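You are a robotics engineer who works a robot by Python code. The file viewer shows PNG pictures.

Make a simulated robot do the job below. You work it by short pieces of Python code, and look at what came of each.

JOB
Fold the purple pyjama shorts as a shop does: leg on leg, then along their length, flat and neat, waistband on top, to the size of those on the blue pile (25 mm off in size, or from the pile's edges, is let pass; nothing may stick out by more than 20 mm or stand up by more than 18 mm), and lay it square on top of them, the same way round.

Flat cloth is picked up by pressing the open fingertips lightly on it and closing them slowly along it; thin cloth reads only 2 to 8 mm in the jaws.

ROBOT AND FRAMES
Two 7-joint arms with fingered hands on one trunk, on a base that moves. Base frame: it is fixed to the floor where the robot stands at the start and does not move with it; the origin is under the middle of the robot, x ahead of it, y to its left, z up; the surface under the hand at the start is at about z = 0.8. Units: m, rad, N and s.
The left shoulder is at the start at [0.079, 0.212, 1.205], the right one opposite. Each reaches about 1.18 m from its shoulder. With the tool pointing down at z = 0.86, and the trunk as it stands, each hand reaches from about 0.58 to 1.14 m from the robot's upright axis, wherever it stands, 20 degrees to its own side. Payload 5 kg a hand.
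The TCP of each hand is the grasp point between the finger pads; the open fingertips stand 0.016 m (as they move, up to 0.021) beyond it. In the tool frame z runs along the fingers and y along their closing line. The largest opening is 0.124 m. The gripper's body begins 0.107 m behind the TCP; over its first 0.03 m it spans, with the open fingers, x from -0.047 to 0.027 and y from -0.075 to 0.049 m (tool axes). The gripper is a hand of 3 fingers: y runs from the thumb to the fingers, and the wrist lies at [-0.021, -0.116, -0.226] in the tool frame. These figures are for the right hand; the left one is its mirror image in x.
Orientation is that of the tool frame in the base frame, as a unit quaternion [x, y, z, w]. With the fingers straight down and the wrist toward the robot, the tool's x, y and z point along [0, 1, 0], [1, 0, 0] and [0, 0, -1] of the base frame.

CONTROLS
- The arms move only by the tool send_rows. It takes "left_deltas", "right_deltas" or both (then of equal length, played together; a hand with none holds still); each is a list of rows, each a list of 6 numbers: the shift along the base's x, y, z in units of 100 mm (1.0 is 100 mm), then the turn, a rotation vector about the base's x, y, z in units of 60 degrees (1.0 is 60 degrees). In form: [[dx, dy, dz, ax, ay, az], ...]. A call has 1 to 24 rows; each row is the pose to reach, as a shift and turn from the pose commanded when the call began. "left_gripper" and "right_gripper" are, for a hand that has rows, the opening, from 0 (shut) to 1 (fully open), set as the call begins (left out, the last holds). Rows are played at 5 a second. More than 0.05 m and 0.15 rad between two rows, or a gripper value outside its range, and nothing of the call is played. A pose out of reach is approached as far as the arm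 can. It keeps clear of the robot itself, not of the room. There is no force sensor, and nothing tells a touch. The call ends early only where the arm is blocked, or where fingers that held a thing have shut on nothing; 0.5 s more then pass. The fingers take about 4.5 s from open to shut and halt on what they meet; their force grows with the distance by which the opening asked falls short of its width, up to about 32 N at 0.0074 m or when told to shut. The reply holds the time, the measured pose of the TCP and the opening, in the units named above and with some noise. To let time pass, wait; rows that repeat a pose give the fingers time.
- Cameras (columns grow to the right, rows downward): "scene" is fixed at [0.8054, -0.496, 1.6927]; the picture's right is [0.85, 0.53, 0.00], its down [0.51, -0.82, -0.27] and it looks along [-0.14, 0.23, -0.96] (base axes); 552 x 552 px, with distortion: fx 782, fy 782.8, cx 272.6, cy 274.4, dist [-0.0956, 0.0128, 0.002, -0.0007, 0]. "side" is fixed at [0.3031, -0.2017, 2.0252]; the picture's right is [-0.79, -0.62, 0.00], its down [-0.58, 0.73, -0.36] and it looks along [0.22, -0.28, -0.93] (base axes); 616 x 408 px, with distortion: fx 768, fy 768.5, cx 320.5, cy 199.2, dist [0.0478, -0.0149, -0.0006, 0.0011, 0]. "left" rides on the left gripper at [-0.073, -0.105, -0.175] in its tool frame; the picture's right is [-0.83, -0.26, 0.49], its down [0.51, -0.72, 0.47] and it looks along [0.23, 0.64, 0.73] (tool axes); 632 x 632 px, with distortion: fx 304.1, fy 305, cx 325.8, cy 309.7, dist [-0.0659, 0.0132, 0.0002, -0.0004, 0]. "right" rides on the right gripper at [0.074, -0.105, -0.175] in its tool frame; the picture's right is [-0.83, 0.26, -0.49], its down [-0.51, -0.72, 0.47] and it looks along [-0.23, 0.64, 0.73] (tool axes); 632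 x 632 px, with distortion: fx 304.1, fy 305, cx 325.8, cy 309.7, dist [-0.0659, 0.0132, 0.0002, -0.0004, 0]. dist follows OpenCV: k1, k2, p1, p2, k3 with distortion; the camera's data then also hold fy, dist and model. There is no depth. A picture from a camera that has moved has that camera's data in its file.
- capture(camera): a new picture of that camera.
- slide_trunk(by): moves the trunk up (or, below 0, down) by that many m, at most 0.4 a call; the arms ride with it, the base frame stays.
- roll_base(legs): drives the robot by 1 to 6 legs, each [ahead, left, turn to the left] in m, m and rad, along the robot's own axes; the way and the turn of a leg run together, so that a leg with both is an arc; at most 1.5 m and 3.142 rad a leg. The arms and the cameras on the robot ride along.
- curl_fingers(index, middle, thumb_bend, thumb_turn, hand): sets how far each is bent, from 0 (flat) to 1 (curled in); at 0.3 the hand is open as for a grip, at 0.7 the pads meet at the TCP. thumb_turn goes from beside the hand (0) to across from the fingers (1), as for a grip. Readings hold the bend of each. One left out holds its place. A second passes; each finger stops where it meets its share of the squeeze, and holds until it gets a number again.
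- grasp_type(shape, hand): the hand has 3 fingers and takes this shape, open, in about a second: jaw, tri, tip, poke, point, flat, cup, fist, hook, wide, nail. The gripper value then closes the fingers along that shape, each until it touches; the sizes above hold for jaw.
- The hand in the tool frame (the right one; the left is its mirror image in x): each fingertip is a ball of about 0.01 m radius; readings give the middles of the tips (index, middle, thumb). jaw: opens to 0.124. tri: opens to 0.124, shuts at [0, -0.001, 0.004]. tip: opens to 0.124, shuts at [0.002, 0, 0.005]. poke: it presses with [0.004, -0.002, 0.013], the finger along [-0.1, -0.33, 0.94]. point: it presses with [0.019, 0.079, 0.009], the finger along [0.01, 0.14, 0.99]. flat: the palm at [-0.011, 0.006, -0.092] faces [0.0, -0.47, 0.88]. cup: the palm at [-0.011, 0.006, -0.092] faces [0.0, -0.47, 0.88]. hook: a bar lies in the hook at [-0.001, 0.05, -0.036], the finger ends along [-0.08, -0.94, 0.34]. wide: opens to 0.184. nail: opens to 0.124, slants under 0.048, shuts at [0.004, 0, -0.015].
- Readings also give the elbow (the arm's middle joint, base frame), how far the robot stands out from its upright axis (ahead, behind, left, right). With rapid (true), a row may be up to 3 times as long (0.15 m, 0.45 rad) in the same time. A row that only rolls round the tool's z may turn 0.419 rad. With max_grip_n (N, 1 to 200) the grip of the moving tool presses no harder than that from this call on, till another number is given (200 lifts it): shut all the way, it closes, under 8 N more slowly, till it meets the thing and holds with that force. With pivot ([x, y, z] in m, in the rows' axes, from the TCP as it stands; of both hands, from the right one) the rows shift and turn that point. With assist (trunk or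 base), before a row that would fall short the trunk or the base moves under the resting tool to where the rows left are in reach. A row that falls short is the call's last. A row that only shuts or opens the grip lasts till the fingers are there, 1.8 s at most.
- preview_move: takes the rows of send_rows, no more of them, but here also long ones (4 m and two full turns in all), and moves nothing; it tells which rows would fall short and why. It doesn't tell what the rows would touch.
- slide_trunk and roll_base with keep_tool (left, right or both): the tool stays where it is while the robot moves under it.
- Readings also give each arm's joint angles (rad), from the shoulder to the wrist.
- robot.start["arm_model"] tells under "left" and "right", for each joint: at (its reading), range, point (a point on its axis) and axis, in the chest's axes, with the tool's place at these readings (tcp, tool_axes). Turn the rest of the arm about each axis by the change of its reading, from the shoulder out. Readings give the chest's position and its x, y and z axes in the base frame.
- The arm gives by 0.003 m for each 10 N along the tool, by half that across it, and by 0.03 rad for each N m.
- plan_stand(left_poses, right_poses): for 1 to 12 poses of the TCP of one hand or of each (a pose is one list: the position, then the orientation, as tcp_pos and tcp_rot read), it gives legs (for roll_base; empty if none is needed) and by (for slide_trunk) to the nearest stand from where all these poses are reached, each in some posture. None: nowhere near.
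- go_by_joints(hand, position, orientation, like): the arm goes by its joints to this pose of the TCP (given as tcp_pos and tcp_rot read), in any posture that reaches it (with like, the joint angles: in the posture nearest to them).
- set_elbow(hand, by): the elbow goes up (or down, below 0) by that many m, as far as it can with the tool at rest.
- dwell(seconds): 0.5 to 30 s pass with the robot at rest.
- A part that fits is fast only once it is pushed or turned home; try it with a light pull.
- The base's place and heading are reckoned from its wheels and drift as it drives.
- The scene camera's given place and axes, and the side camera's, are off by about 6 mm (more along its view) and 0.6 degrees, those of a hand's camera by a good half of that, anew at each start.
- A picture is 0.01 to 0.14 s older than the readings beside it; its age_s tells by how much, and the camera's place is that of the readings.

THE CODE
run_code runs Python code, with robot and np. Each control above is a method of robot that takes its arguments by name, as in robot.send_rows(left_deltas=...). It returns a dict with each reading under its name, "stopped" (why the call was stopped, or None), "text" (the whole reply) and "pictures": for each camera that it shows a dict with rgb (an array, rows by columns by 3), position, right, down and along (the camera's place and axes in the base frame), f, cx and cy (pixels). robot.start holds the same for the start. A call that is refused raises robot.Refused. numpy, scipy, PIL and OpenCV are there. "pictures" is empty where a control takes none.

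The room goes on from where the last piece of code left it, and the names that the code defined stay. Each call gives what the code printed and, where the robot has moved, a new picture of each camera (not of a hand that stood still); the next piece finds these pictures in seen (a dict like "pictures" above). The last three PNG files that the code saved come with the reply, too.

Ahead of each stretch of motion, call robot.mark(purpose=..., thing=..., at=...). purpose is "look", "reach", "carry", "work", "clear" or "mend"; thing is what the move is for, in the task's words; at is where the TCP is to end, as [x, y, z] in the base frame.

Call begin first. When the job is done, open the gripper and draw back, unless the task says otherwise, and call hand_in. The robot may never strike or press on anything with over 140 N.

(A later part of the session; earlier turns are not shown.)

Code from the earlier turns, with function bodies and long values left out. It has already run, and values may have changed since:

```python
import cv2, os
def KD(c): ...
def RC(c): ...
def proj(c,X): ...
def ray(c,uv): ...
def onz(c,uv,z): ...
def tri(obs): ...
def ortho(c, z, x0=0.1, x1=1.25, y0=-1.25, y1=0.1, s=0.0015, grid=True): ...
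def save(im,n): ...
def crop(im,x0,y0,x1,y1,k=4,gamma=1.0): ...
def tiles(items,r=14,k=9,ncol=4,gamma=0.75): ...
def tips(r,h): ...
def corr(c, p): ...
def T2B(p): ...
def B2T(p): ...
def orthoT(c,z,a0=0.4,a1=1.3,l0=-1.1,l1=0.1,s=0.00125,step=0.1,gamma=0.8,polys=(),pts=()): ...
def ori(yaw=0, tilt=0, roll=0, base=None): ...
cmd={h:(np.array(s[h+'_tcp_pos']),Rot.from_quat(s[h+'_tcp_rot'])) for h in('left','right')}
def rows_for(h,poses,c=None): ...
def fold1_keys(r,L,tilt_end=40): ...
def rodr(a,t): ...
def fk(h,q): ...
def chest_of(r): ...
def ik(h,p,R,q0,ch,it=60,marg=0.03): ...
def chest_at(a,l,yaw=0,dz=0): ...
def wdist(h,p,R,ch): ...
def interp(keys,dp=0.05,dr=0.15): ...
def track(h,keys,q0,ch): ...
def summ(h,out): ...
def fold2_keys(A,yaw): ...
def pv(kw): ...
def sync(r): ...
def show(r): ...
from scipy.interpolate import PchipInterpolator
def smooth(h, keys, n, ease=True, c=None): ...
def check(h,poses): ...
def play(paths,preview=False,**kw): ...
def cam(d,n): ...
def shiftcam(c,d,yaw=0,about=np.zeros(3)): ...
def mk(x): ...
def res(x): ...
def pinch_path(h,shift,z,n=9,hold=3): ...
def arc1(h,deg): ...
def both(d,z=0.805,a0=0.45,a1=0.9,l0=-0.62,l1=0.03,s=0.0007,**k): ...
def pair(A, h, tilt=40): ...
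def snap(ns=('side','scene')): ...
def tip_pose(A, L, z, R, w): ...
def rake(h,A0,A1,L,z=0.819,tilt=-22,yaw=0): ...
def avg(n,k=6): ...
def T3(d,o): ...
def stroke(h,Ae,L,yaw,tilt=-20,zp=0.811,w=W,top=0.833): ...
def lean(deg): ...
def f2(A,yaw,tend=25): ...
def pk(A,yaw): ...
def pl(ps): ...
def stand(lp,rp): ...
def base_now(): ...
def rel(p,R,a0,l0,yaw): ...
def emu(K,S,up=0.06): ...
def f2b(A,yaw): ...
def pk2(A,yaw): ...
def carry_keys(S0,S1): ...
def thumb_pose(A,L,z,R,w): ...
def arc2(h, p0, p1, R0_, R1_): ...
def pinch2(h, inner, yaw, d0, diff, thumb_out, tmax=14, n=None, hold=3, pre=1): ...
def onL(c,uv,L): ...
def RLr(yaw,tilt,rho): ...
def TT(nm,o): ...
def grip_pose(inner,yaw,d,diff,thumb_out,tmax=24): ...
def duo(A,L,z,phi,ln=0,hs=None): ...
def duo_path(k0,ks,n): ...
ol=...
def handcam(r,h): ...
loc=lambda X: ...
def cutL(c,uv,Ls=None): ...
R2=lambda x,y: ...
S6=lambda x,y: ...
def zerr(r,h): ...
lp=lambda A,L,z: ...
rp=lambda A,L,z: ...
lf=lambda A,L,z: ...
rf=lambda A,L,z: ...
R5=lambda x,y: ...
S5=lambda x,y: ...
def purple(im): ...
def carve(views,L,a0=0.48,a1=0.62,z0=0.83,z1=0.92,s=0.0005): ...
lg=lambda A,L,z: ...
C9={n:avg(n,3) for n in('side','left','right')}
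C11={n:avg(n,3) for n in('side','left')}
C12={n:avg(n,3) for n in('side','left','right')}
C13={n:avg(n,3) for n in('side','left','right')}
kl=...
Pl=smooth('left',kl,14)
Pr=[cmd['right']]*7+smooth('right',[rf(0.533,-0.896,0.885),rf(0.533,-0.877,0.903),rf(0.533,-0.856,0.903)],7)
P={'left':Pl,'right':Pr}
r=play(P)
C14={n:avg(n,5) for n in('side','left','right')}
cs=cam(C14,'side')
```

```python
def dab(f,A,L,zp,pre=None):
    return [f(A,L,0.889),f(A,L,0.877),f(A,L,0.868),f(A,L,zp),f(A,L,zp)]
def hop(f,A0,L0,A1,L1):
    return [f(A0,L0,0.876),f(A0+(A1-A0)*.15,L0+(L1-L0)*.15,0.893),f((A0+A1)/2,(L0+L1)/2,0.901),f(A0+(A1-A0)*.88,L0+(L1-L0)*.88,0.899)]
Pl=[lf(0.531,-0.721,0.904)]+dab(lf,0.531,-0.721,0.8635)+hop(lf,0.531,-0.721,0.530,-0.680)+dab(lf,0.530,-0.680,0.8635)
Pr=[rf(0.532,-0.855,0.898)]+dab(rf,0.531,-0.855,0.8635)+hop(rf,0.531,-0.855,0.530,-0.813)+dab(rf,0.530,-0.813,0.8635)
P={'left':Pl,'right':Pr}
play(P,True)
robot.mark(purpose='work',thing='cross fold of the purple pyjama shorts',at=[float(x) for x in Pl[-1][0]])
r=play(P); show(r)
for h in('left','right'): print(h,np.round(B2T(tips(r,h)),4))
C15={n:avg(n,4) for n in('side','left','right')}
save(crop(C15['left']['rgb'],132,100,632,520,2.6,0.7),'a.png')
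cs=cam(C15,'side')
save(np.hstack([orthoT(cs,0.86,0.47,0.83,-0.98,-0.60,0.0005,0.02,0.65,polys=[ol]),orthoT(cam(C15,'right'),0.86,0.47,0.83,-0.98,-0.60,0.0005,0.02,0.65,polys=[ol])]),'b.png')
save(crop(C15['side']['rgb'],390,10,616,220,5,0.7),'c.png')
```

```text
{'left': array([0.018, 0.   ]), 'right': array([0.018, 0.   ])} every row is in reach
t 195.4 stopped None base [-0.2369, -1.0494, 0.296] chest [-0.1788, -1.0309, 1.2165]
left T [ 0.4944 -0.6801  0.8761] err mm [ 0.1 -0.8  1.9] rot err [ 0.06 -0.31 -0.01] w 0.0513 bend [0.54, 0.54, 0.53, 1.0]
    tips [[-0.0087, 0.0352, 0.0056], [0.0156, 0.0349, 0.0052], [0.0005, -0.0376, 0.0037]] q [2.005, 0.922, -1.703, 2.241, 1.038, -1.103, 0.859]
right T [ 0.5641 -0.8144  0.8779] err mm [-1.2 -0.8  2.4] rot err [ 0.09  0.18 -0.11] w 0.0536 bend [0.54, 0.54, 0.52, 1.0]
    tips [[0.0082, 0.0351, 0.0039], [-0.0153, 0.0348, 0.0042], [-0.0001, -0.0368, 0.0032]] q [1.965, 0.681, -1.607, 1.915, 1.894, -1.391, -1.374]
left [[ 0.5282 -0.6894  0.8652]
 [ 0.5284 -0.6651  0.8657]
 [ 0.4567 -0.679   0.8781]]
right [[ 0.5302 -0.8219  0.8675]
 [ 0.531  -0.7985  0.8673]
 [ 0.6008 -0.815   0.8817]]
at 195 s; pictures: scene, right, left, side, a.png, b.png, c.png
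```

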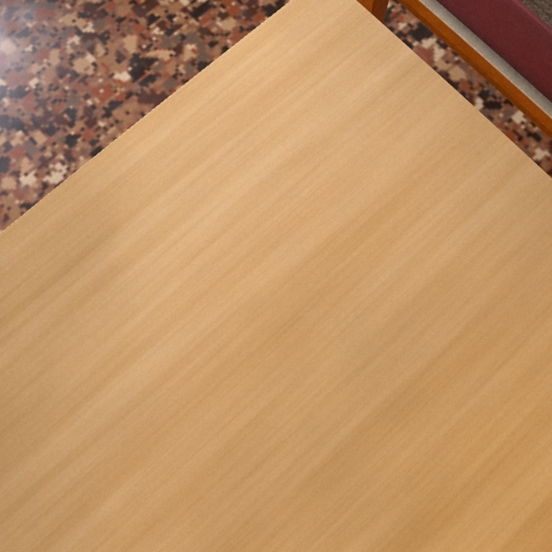

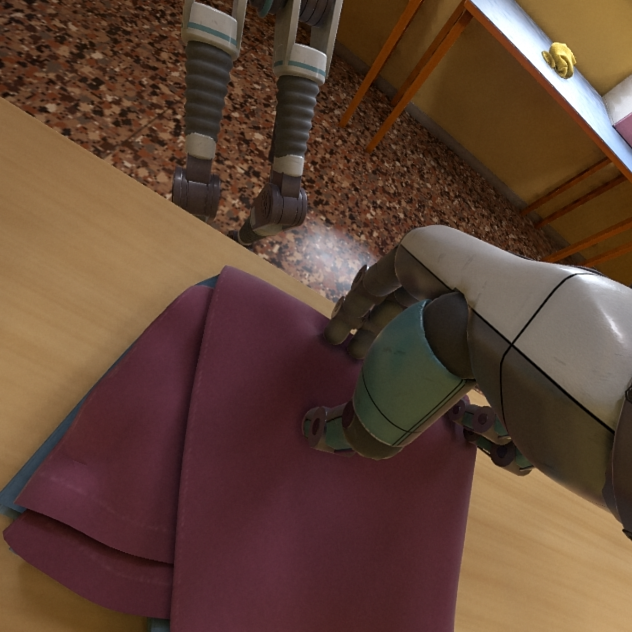

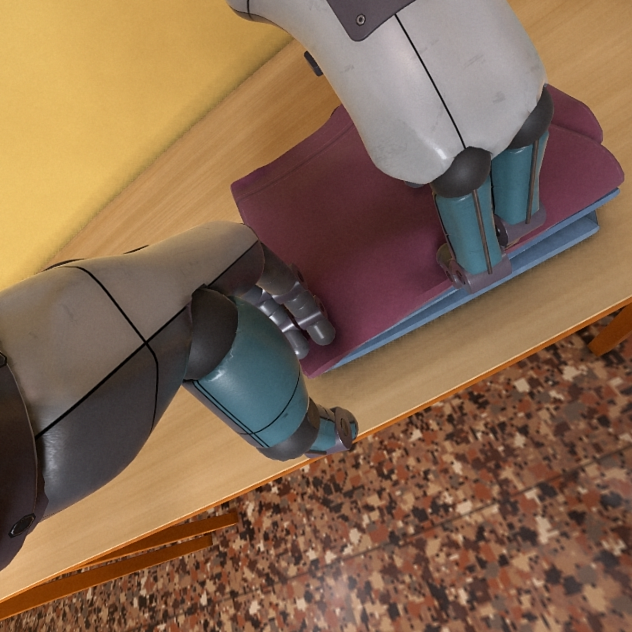

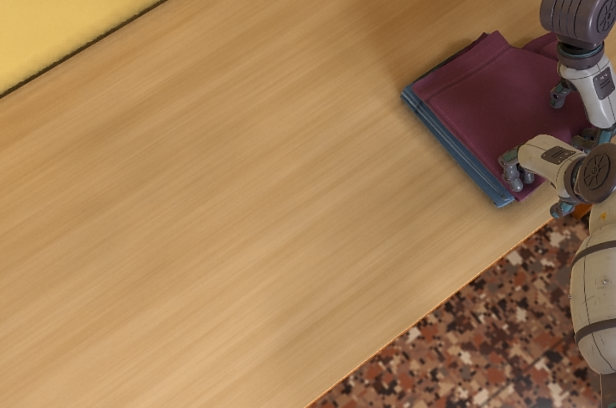

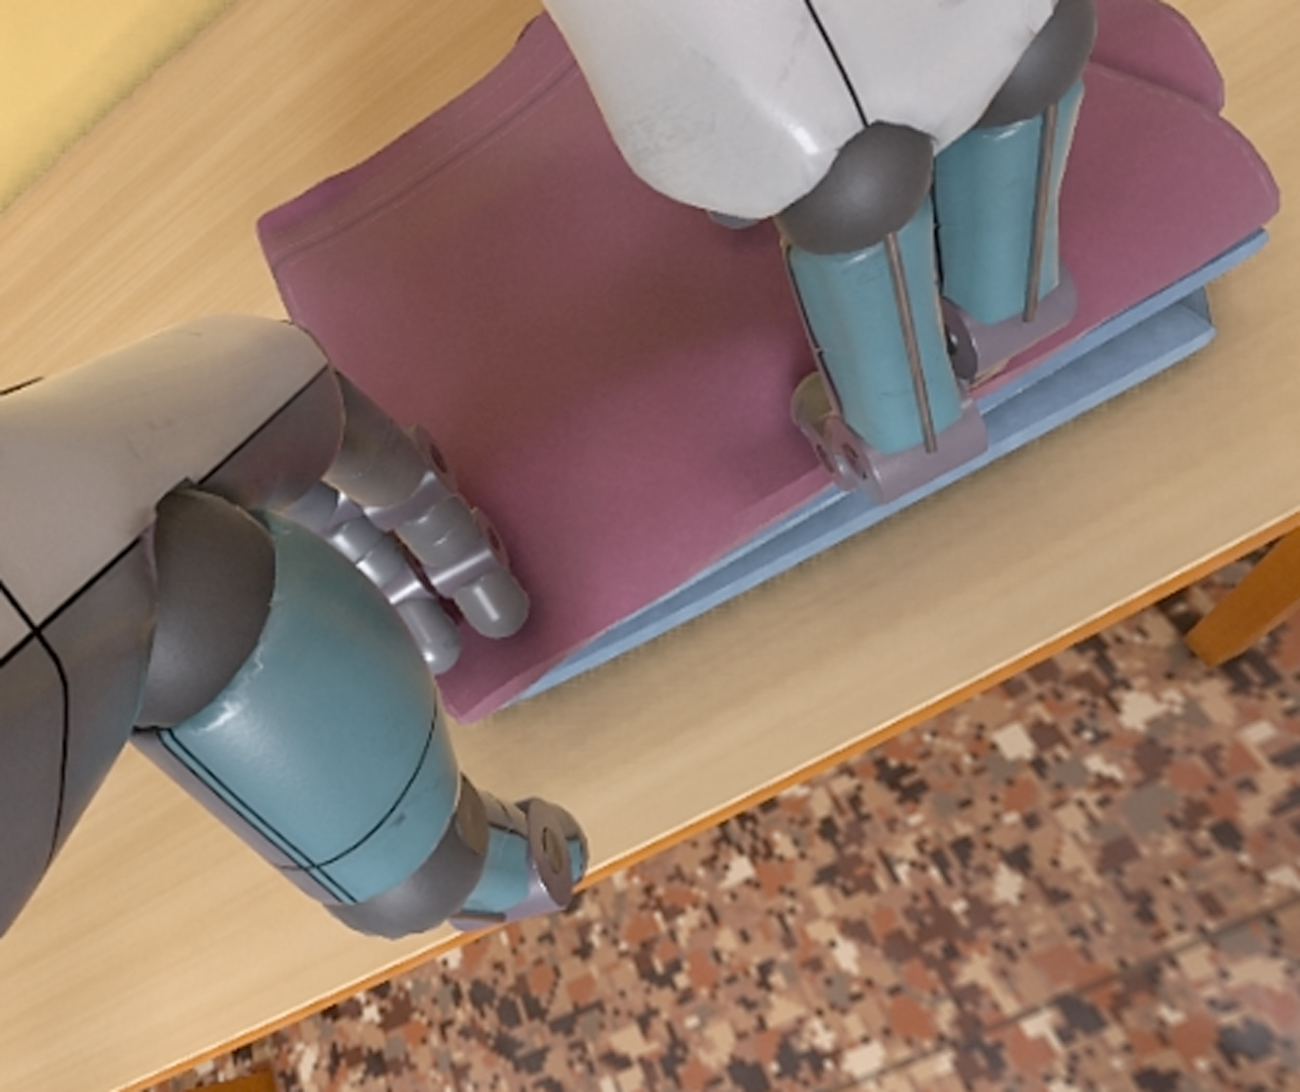

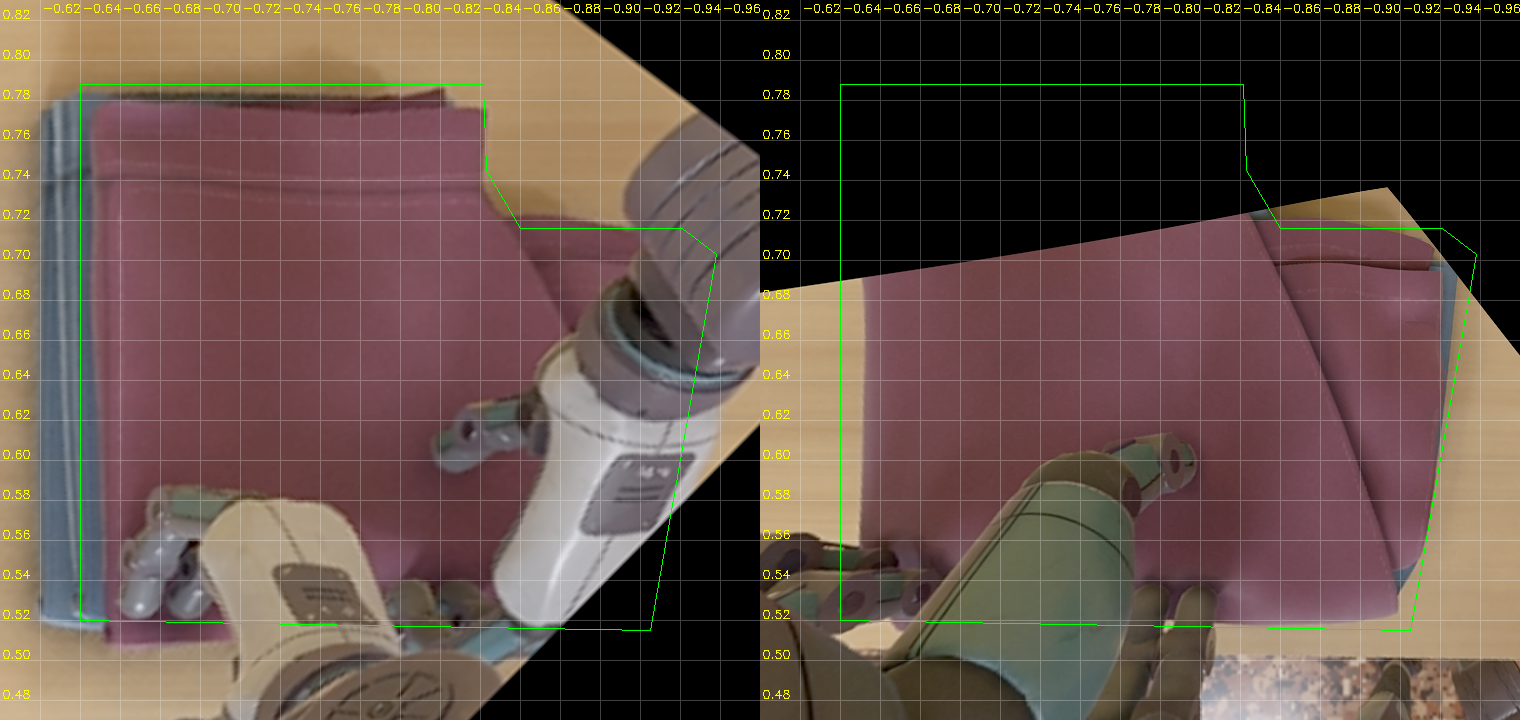

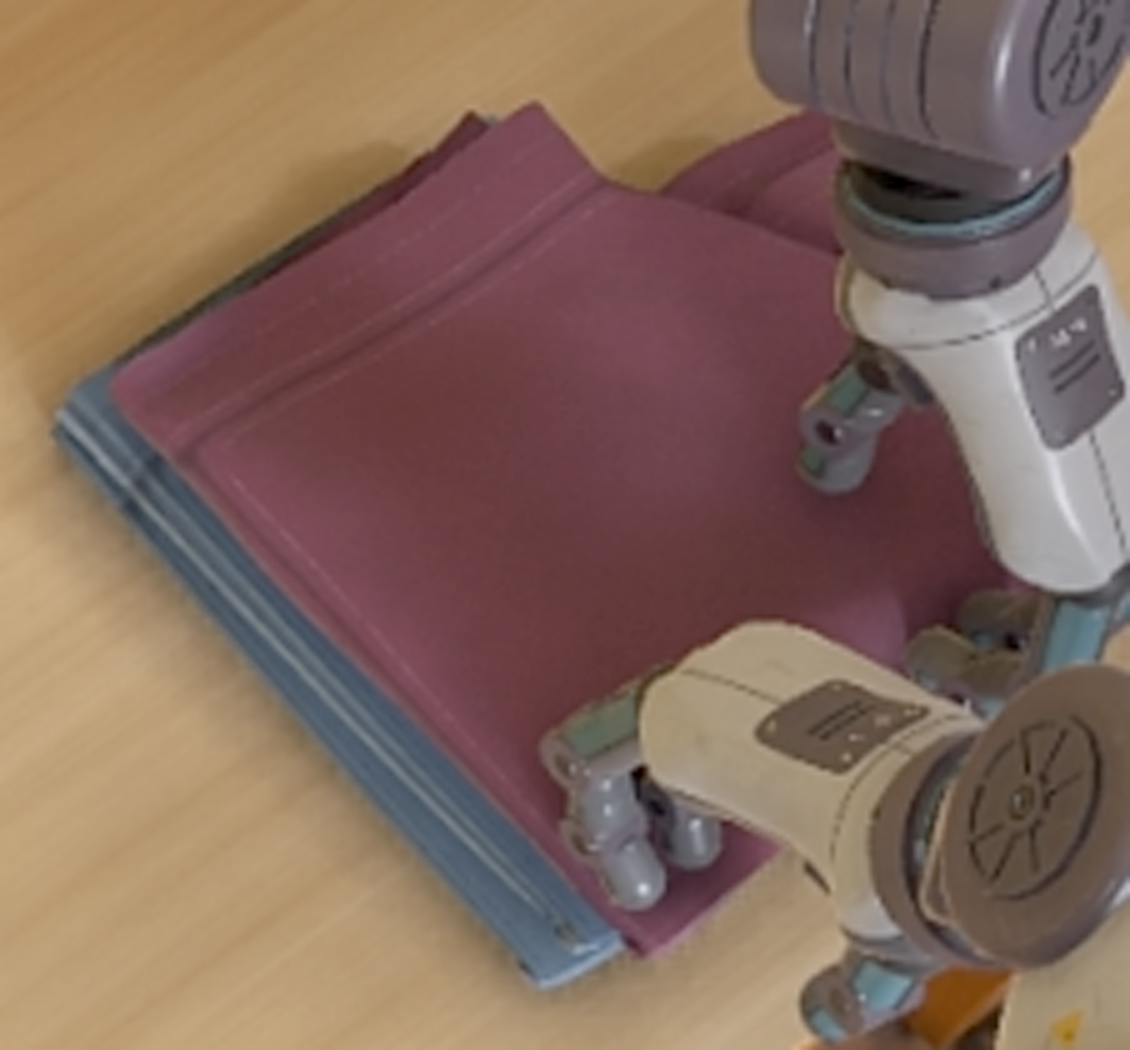

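```python
kl=[lf(0.530,-0.680,0.89),(T2B([0.505,-0.66,0.95]),ori(-1,-6))]
kr=[rf(0.530,-0.813,0.89),(T2B([0.60,-0.835,0.95]),ori(179,-11))]
P={'left':smooth('left',kl,8),'right':smooth('right',kr,8)}
play(P,True)
robot.mark(purpose='clear',thing='purple pyjama shorts',at=[float(x) for x in P['right'][-1][0]])
r=play(P); show(r)
C16={n:avg(n,6) for n in('side','left','right')}
save(crop(C16['left']['rgb'],182,60,632,440,3,0.7),'a.png')
cs=cam(C16,'side')
save(np.hstack([orthoT(cs,0.86,0.47,0.83,-0.98,-0.60,0.0005,0.02,0.65,polys=[ol]),orthoT(cam(C16,'right'),0.86,0.47,0.83,-0.98,-0.60,0.0005,0.02,0.65,polys=[ol])]),'b.png')
save(crop(C16['right']['rgb'],80,240,560,632,3,0.6),'c.png')
for n in('left','right'): print(n,np.round(B2T(np.array(C16[n]['position'])),3))
```

```text
{'left': array([0.014, 0.014]), 'right': array([0.016, 0.   ])} every row is in reach
t 197.6 stopped None base [-0.2369, -1.0494, 0.296] chest [-0.1777, -1.0302, 1.2163]
left T [ 0.5047 -0.6603  0.9506] err mm [-0.3 -0.3  0.6] rot err [-0.12 -0.04 -0.14] w 0.0524 bend [0.53, 0.53, 0.53, 1.0]
    tips [[-0.0092, 0.036, 0.0049], [0.0157, 0.0356, 0.0056], [0.0005, -0.0376, 0.0037]] q [2.101, 0.967, -1.634, 2.244, 1.169, -1.119, 0.789]
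right T [ 0.6003 -0.8355  0.9502] err mm [ 0.3 -0.5  0.2] rot err [ 0.04 -0.07 -0.12] w 0.0528 bend [0.53, 0.53, 0.52, 1.0]
    tips [[0.0082, 0.0358, 0.005], [-0.0161, 0.0351, 0.0058], [-0.0001, -0.0368, 0.0032]] q [2.046, 0.74, -1.546, 1.906, 1.986, -1.497, -1.405]
left [ 0.417 -0.731  1.134]
right [ 0.669 -0.911  1.142]
at 198 s; pictures: scene, right, left, side, a.png, b.png, c.png
```

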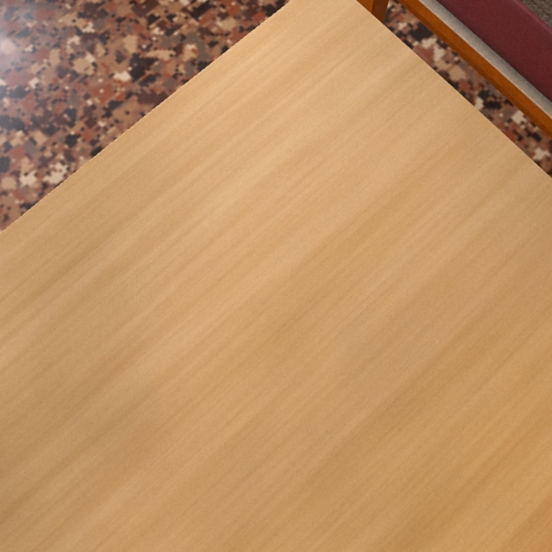

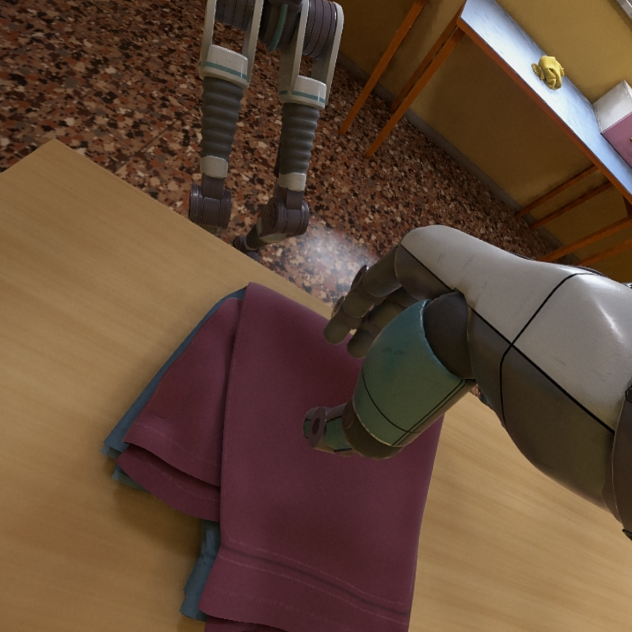

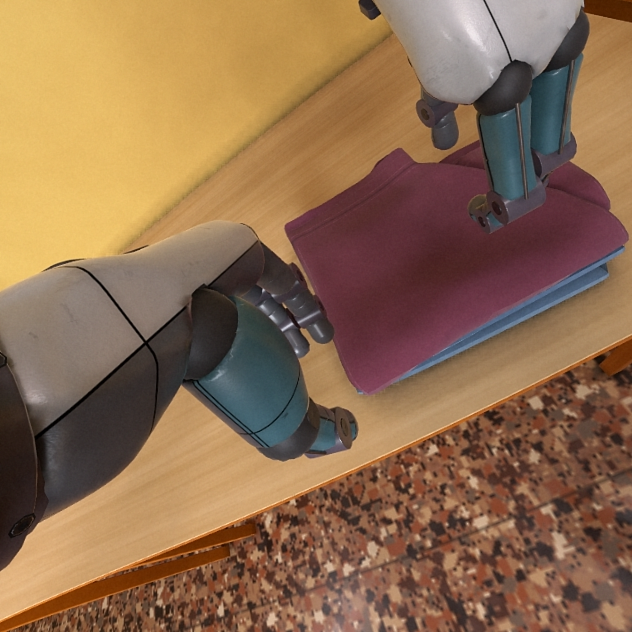

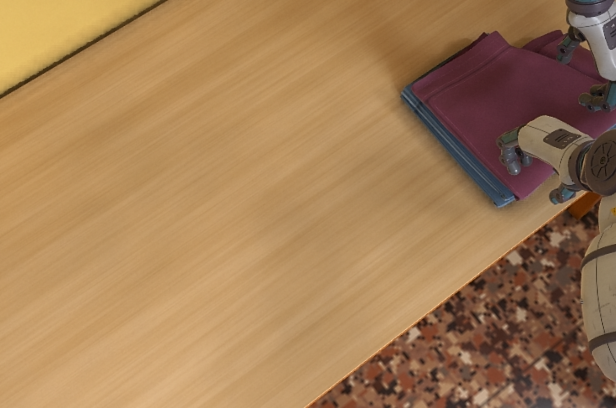

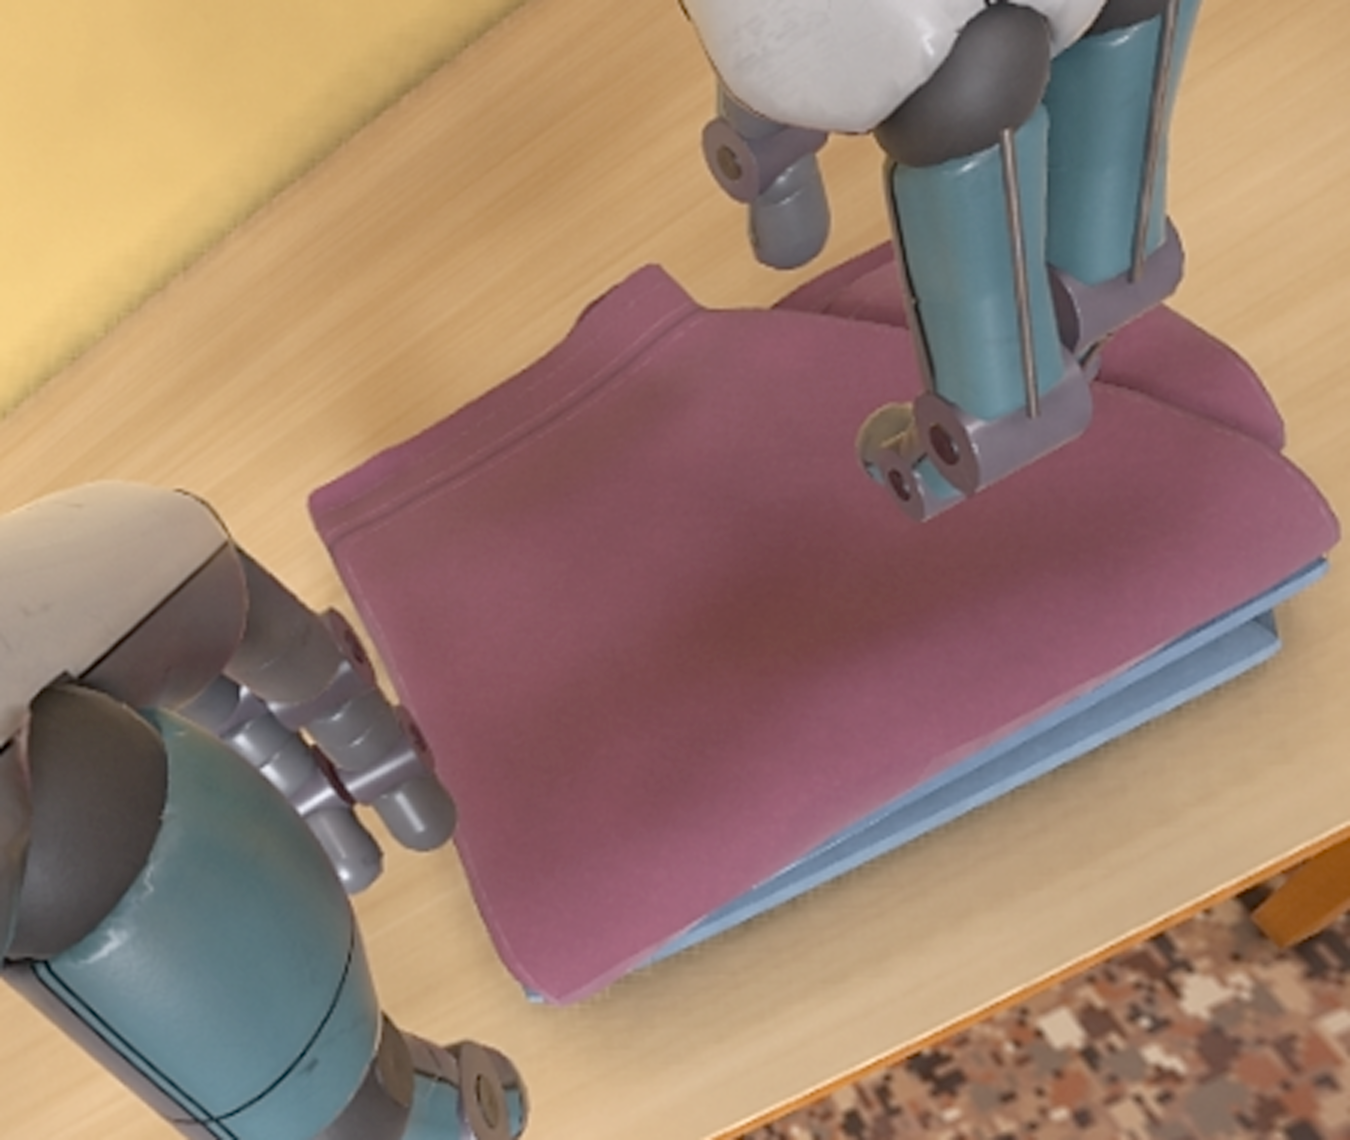

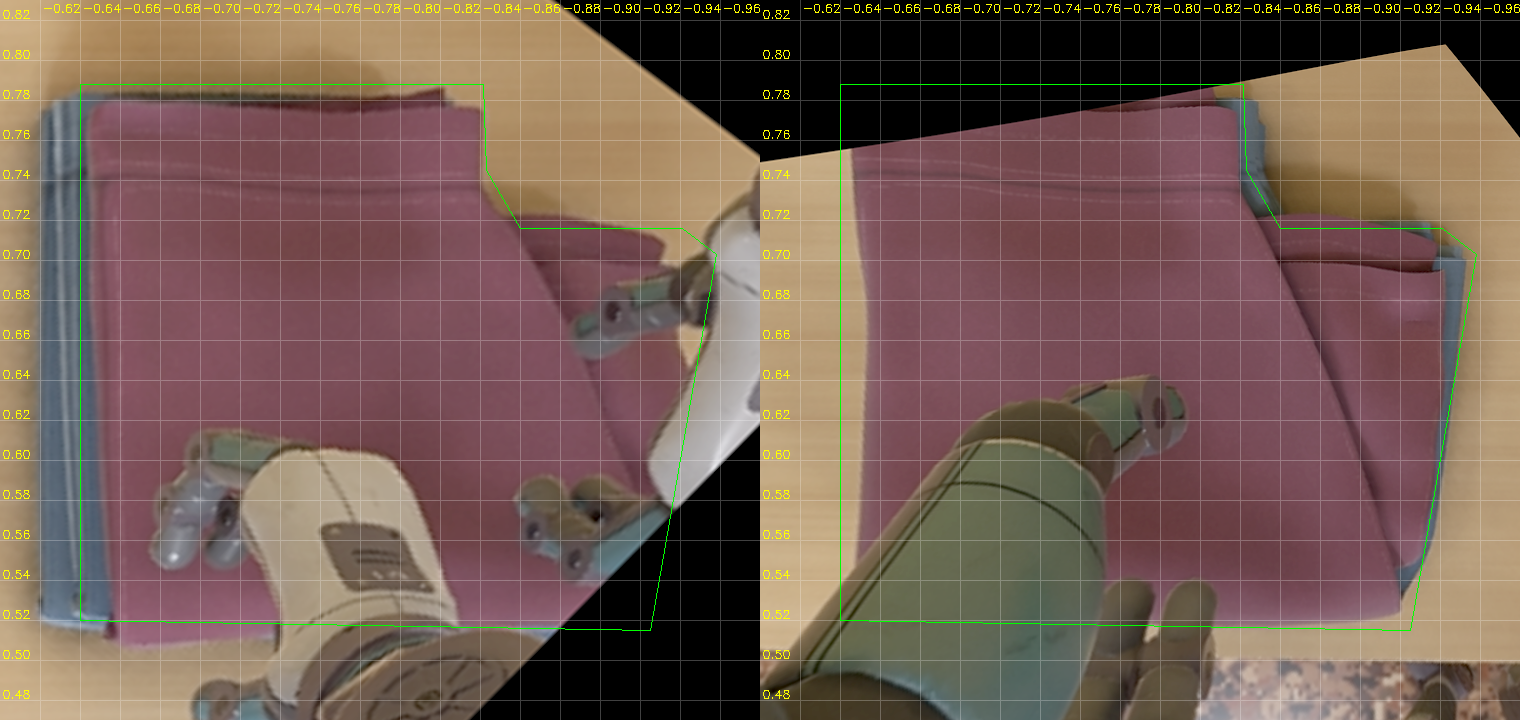

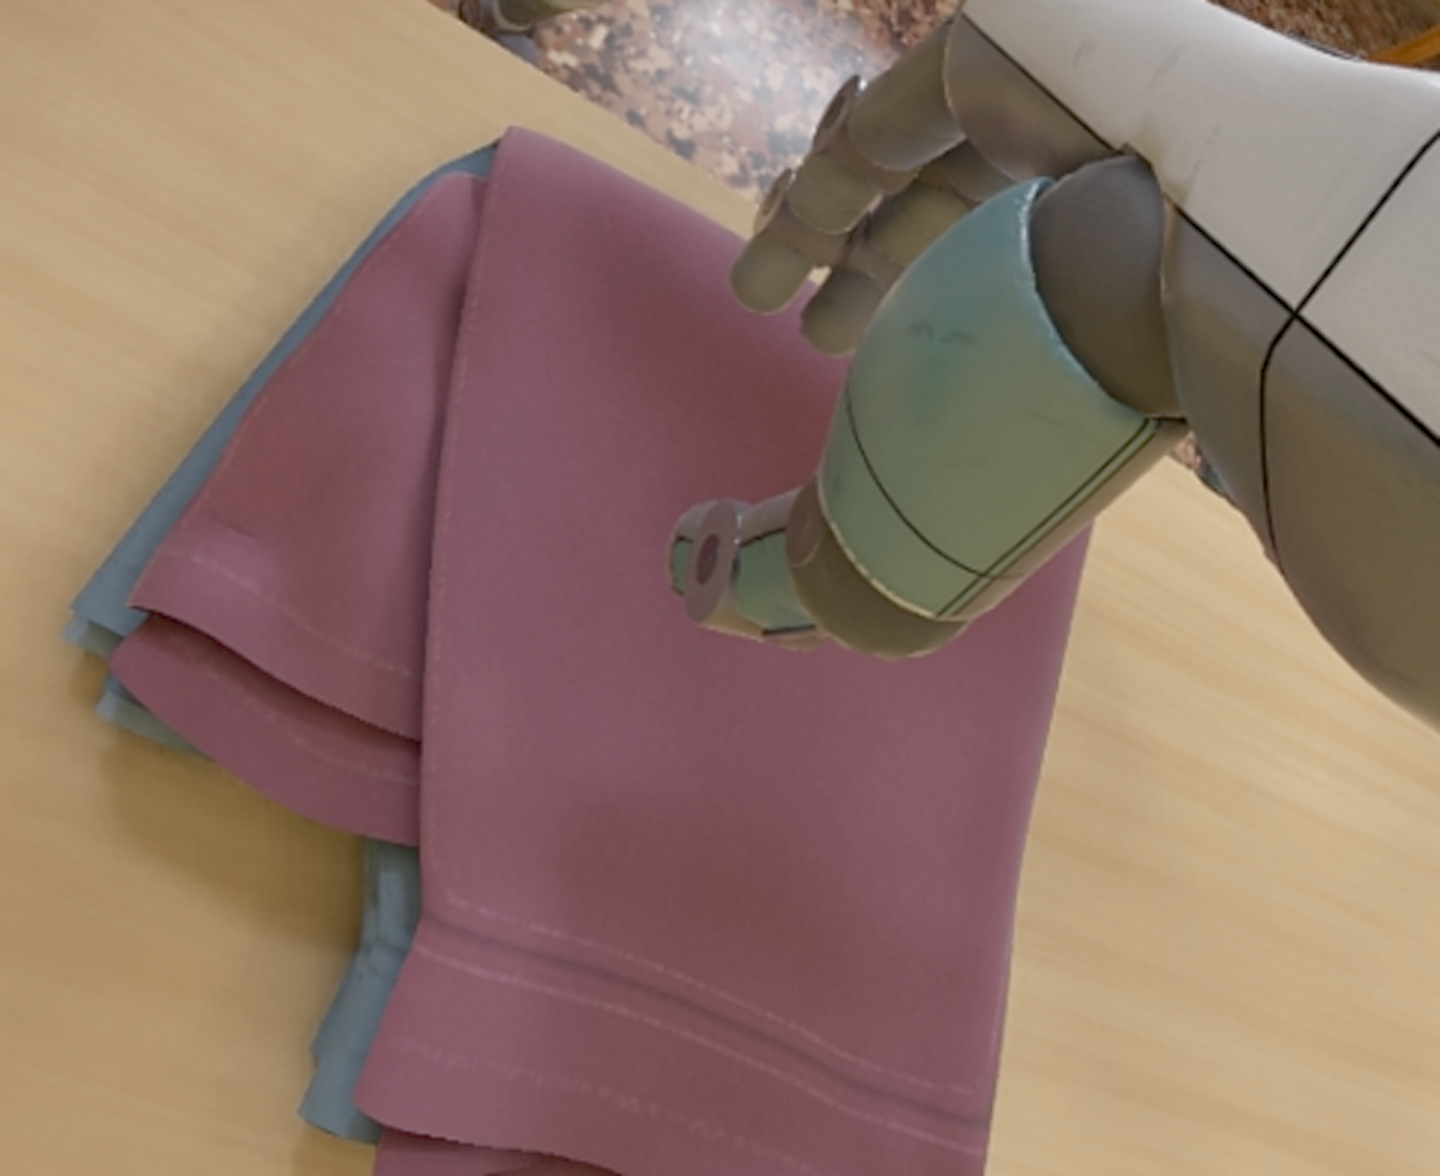

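```python
cl=cam(C16,'left'); cr=cam(C16,'right'); cs=cam(C16,'side')
def match(cA,ptsA,cB,ptsB,z0=0.84,z1=0.90):
    ptsB=np.array(ptsB,float); d=np.r_[0,np.cumsum(np.linalg.norm(np.diff(ptsB,axis=0),axis=1))]
    E=PchipInterpolator(d,ptsB)(np.linspace(0,d[-1],1500))
    for uv in ptsA:
        best=None
        for z in np.arange(z0,z1,0.00025):
            X=onz(cA,uv,z); e=np.linalg.norm(E-proj(cB,X),axis=1).min()
            if best is None or e<best[0]: best=(e,X)
        print('   ',np.round(B2T(best[1]),4),round(best[0],2))
Lp=lambda x,y:(182+x/3-.33,60+y/3-.33); Rp=lambda x,y:(80+x/3-.33,240+y/3-.33)
seamR=[Rp(*p) for p in[(510,127),(497,150),(487,190),(470,260),(455,350),(442,450),(430,560),(423,680),(420,780),(419,850),(422,915),(390,1000),(356,1100)]]
seamL=[Lp(*p) for p in[(1339,535),(1333,512),(1310,480),(1280,450),(1230,427),(1170,403),(1105,383),(905,330),(840,318),(775,308),(705,308),(680,288),(658,267)]]
print('side seam of top flap'); match(cl,seamL,cr,seamR)
legR=[Rp(*p) for p in[(445,173),(420,195),(375,255),(320,320),(260,395),(210,480),(165,550),(130,603)]]
legL=[Lp(*p) for p in[(1284,440),(1278,412),(1262,380),(1235,350),(1200,328),(1165,305)]]
print('leg side seam'); match(cl,legL,cr,legR)
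save(np.hstack([orthoT(cl,0.862,0.49,0.80,-0.70,-0.62,0.0003,0.02,0.6),orthoT(cs,0.862,0.49,0.80,-0.70,-0.62,0.0003,0.02,0.6),orthoT(cr,0.862,0.49,0.80,-0.70,-0.62,0.0003,0.02,0.6),orthoT(cl,0.862,0.49,0.80,-0.96,-0.82,0.0003,0.02,0.6),orthoT(cr,0.862,0.49,0.80,-0.96,-0.82,0.0003,0.02,0.6)]),'a.png')
```

```text
side seam of top flap
    [ 0.5191 -0.9206  0.8505] 1.23
    [ 0.5231 -0.9201  0.8575] 0.7
    [ 0.5322 -0.9196  0.8632] 0.07
    [ 0.5425 -0.9184  0.8677] 0.11
    [ 0.556  -0.9147  0.869 ] 0.08
    [ 0.5731 -0.9102  0.869 ] 0.05
    [ 0.5917 -0.904   0.8682] 0.06
    [ 0.6568 -0.879   0.866 ] 0.12
    [ 0.6805 -0.8682  0.8647] 0.09
    [ 0.7059 -0.8559  0.8632] 0.16
    [ 0.7349 -0.8394  0.858 ] 0.12
    [ 0.7546 -0.8382  0.858 ] 0.07
    [ 0.7717 -0.8373  0.8605] 0.14
leg side seam
    [ 0.5505 -0.9304  0.855 ] 0.03
    [ 0.5553 -0.9304  0.863 ] 0.06
    [ 0.5643 -0.9319  0.868 ] 0.06
    [ 0.576  -0.9329  0.8707] 0.04
    [ 0.59   -0.934   0.8692] 0.01
    [ 0.6064 -0.9367  0.866 ] 0.05
at 198 s; pictures: a.png
```

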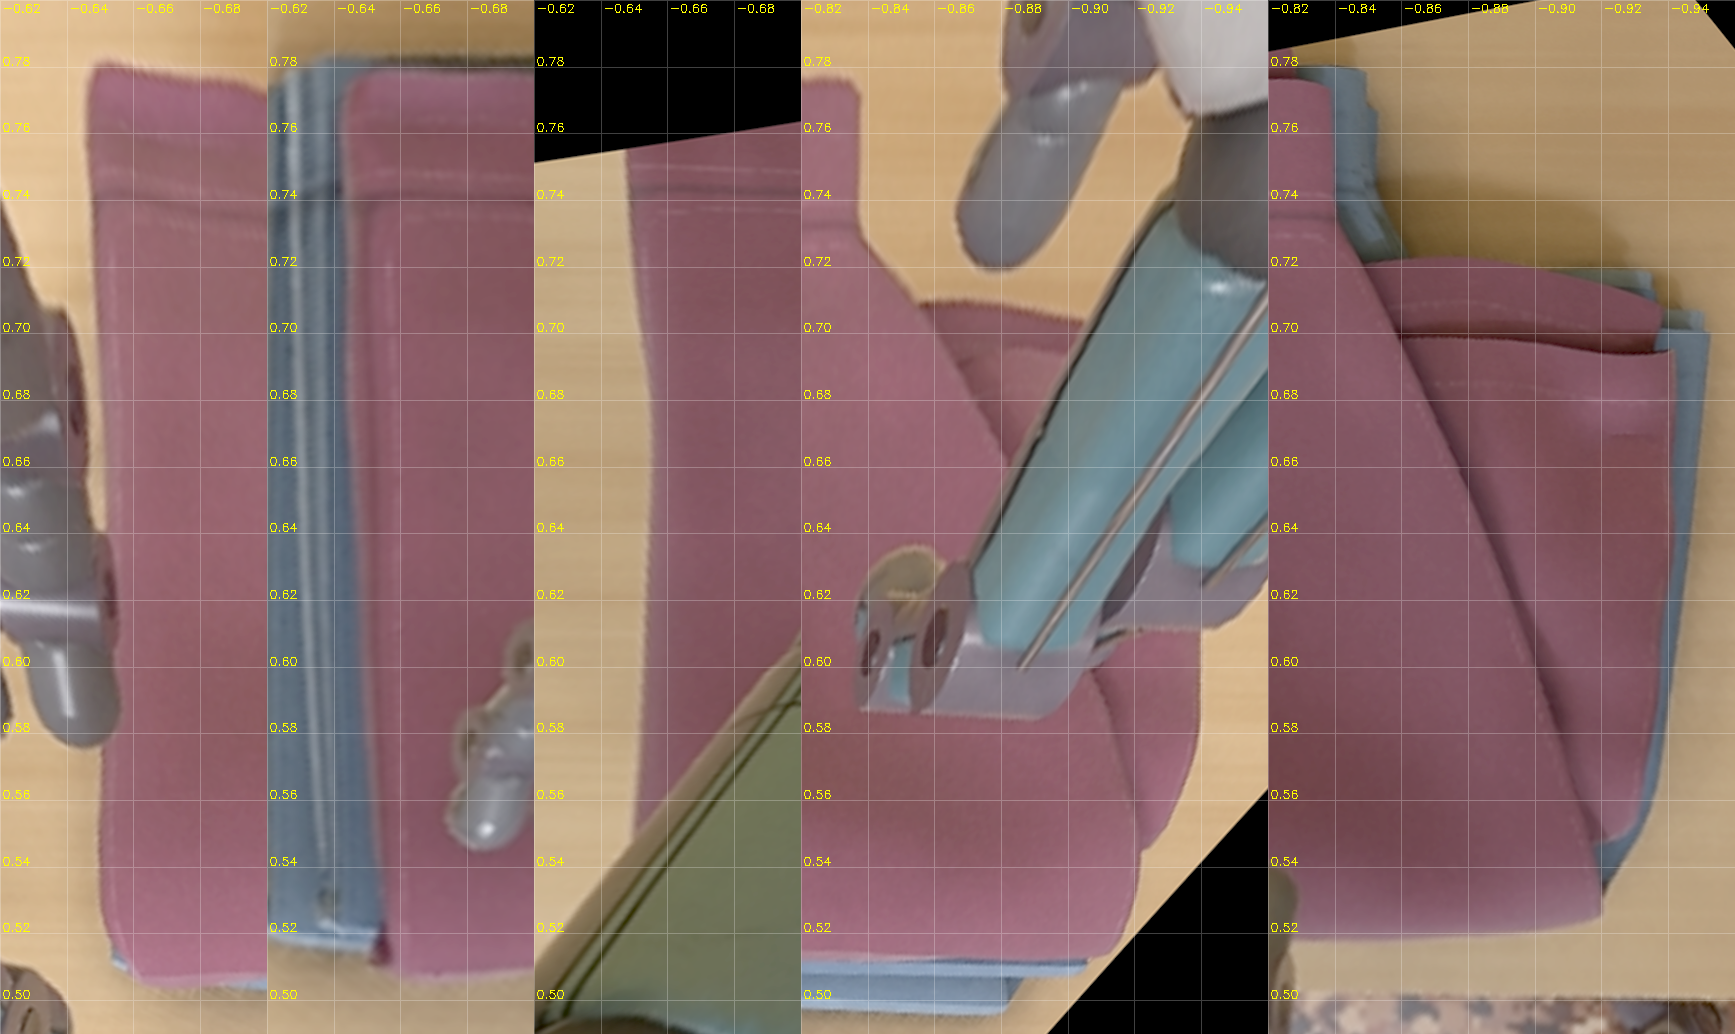

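```python
def avgf(n,k):
    cs_=[robot.capture(camera=n)['pictures'][n] for _ in range(k)]
    c=dict(cs_[-1]); c['f32']=np.mean([x['rgb'].astype(np.float32) for x in cs_],0); c['rgb']=c['f32'].round().astype(np.uint8)
    c['half']=np.mean([x['rgb'].astype(np.float32) for x in cs_[::2]],0)-np.mean([x['rgb'].astype(np.float32) for x in cs_[1::2]],0)
    return c
D={n:avgf(n,16) for n in('left','right')}
def hp(f,s=2.0):
    g=f.sum(-1); return (g-cv2.GaussianBlur(g,(0,0),s))/cv2.GaussianBlur(g,(0,0),s)
out=[]
for n,(x0,y0) in(('left',(290,140)),('right',(150,280))):
    h=hp(D[n]['f32']); nz=D[n]['half'].sum(-1)/2/D[n]['f32'].sum(-1)
    print(n,h[y0+120:y0+160,x0+100:x0+140].std(),nz[y0+120:y0+160,x0+100:x0+140].std())
    out.append(cv2.resize(np.clip(128+h[y0:y0+300,x0:x0+320]*6000,0,255).astype(np.uint8),None,fx=2.5,fy=2.5,interpolation=cv2.INTER_CUBIC))
save(np.hstack(out),'a.png')
```

```text
left 0.01052446 0.00631507
right 0.008942519 0.0037038634
at 198 s; pictures: a.png
```

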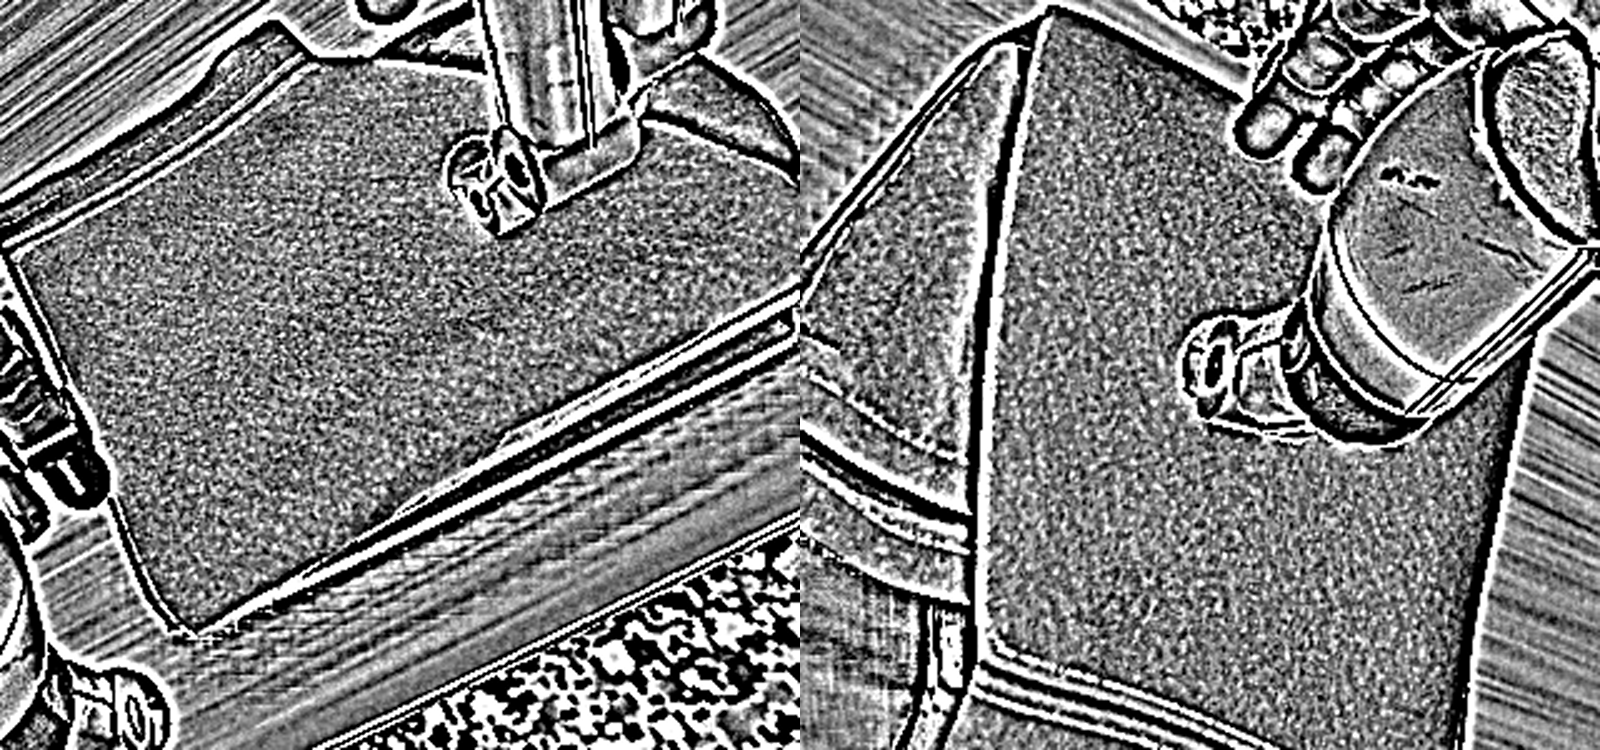

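```python
def orth_f(c,img,z,a0,a1,l0,l1,s):
    xs=np.arange(a1,a0,-s); ys=np.arange(l1,l0,-s); Y,X=np.meshgrid(ys,xs)
    uv=proj(c,T2B(np.stack([X,Y,np.full_like(X,z)],-1))).astype(np.float32)
    return cv2.remap(img,uv[...,0],uv[...,1],cv2.INTER_CUBIC,borderValue=0)
def band(im,s1=1.0,s2=4.0):
    g=np.log(np.maximum(im,1)); return np.clip(cv2.GaussianBlur(g,(0,0),s1)-cv2.GaussianBlur(g,(0,0),s2),-0.015,0.015)
def stereo(cA,iA,cB,iB,pts,z=0.865,s=0.0007,R=20,S=28):
    a0,a1,l0,l1=0.46,0.84,-1.0,-0.6
    A=band(orth_f(cA,iA,z,a0,a1,l0,l1,s)); B=band(orth_f(cB,iB,z,a0,a1,l0,l1,s)); res=[]
    for a,l in pts:
        i=int(round((a1-a)/s)); j=int(round((l1-l)/s))
        t=A[i-R:i+R+1,j-R:j+R+1]; w_=B[i-R-S:i+R+S+1,j-R-S:j+R+S+1]
        if w_.shape!=(2*(R+S)+1,)*2 or t.std()<1e-5: continue
        m=cv2.matchTemplate(w_,t,cv2.TM_CCOEFF_NORMED); k=np.unravel_index(m.argmax(),m.shape)
        pa=T2B([a1-i*s,l1-j*s,z]); pb=T2B([a1-(i+k[0]-S)*s,l1-(j+k[1]-S)*s,z])
        X,e=tri([(cA,proj(cA,pa)),(cB,proj(cB,pb))]); res.append((B2T(X),m.max(),np.array(e)))
    return res
cl=cam(D,'left'); cr=cam(D,'right')
pts=[(a,l) for a in np.arange(0.535,0.73,0.02) for l in np.arange(-0.67,-0.91,-0.025)]
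res=stereo(cl,D['left']['f32'].sum(-1),cr,D['right']['f32'].sum(-1),pts)
for X,m,e in res:
    if m>0.33: print(np.round(X,4),round(m,2),e.ravel())
```

```text
[ 0.5338 -0.8687  0.8675] 0.43 [-0.4  0.  -0.1 -0.2]
[ 0.555  -0.7737  0.8605] 0.33 [4.1 0.2 2.  2.9]
[ 0.5521 -0.7938  0.871 ] 0.4 [-0.1  0.  -0.  -0. ]
[ 0.5528 -0.8177  0.8701] 0.35 [-0.6  0.  -0.2 -0.4]
[ 0.5536 -0.8433  0.8684] 0.44 [-0.4  0.  -0.1 -0.3]
[ 0.5543 -0.8687  0.867 ] 0.56 [-0.6  0.1 -0.2 -0.4]
[ 0.5532 -0.8918  0.8692] 0.42 [-0.6  0.1 -0.1 -0.3]
[ 0.5721 -0.8921  0.8693] 0.42 [ 0.1 -0.   0.1  0.1]
[ 0.5935 -0.6695  0.8697] 0.48 [-1.8 -0.4 -1.4 -1.4]
[ 0.5985 -0.8212  0.86  ] 0.39 [-0.3  0.  -0.1 -0.2]
[ 0.601  -0.6757  0.8819] 0.56 [2.  0.4 1.7 1.6]
[ 0.6197 -0.6941  0.8594] 0.33 [-0.4 -0.1 -0.3 -0.3]
[ 0.6342 -0.6699  0.8665] 0.35 [-0.5 -0.1 -0.4 -0.4]
[ 0.6404 -0.6941  0.8586] 0.71 [-0.3 -0.  -0.2 -0.2]
[ 0.641  -0.7192  0.8577] 0.56 [-0.2 -0.  -0.2 -0.2]
[ 0.6399 -0.8219  0.8588] 0.62 [0.1 0.  0.1 0.1]
[ 0.6595 -0.6683  0.8611] 0.56 [-0.8 -0.2 -0.7 -0.7]
[ 0.6611 -0.6941  0.8586] 0.7 [-0.3 -0.  -0.2 -0.3]
[ 0.6612 -0.7193  0.8582] 0.7 [-0.1  0.  -0.  -0. ]
[ 0.6611 -0.7449  0.8586] 0.67 [-0.3 -0.  -0.2 -0.3]
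[ 0.6605 -0.7708  0.8591] 0.7 [-0.2 -0.  -0.1 -0.1]
[ 0.6611 -0.7965  0.8587] 0.7 [-0.4 -0.  -0.2 -0.3]
[ 0.6605 -0.8216  0.8592] 0.7 [-0.2  0.  -0.1 -0.2]
[ 0.6592 -0.8468  0.8606] 0.46 [-0.1  0.  -0.  -0.1]
[ 0.6503 -0.8693  0.8693] 0.41 [ 1.8 -0.2  1.1  1.9]
[ 0.6718 -0.6713  0.8671] 0.55 [0.8 0.2 0.8 0.9]
[ 0.6805 -0.6943  0.8591] 0.69 [-0.1 -0.  -0.1 -0.1]
[ 0.6805 -0.7193  0.8591] 0.66 [-0.1 -0.  -0.1 -0.1]
[ 0.6805 -0.7451  0.8591] 0.56 [-0.1 -0.  -0.1 -0.1]
[ 0.6805 -0.7708  0.8592] 0.65 [-0.2 -0.  -0.1 -0.1]
[ 0.6805 -0.7965  0.8592] 0.64 [-0.2 -0.  -0.1 -0.2]
[ 0.6805 -0.8216  0.8592] 0.73 [-0.2  0.  -0.1 -0.2]
[ 0.6791 -0.8468  0.8606] 0.44 [-0.1  0.  -0.  -0.1]
[ 0.6606 -0.8712  0.8749] 0.69 [ 7.8 -1.2  5.   8.3]
[ 0.7003 -0.6686  0.8604] 0.43 [-0.3 -0.1 -0.3 -0.4]
[ 0.7019 -0.6941  0.8586] 0.58 [-0.2 -0.  -0.2 -0.3]
[ 0.7026 -0.719   0.8582] 0.34 [-0.4 -0.1 -0.3 -0.5]
[ 0.7012 -0.7965  0.8592] 0.54 [-0.2 -0.  -0.1 -0.2]
[ 0.7019 -0.8216  0.8587] 0.51 [-0.3 -0.  -0.2 -0.4]
[ 0.6833 -0.8721  0.8719] 0.53 [ 6.7 -0.9  4.7  7.9]
[ 0.7202 -0.6686  0.8604] 0.4 [-0.3 -0.1 -0.3 -0.4]
[ 0.7285 -0.6948  0.8505] 0.63 [1.5 0.4 1.6 2.1]
[ 0.7271 -0.719   0.854 ] 0.75 [-0.3 -0.  -0.2 -0.3]
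[ 0.7271 -0.7452  0.8541] 0.77 [-0.3 -0.  -0.2 -0.4]
[ 0.7271 -0.7714  0.8541] 0.78 [-0.3 -0.  -0.2 -0.4]
[ 0.7254 -0.7973  0.8555] 0.69 [-0.3 -0.  -0.2 -0.3]
[ 0.7228 -0.8219  0.8579] 0.73 [-0.3 -0.  -0.2 -0.3]
[ 0.7127 -0.8526  0.8611] 0.36 [ 7.  -0.4  5.6  9.2]
[ 0.74   -0.8827  0.8416] 0.47 [ 0.5 -0.   0.4  0.8]
[ 0.7161 -0.8986  0.862 ] 0.42 [ 2.5 -0.3  1.7  3.4]
at 198 s; pictures: none, as the robot has not moved
```

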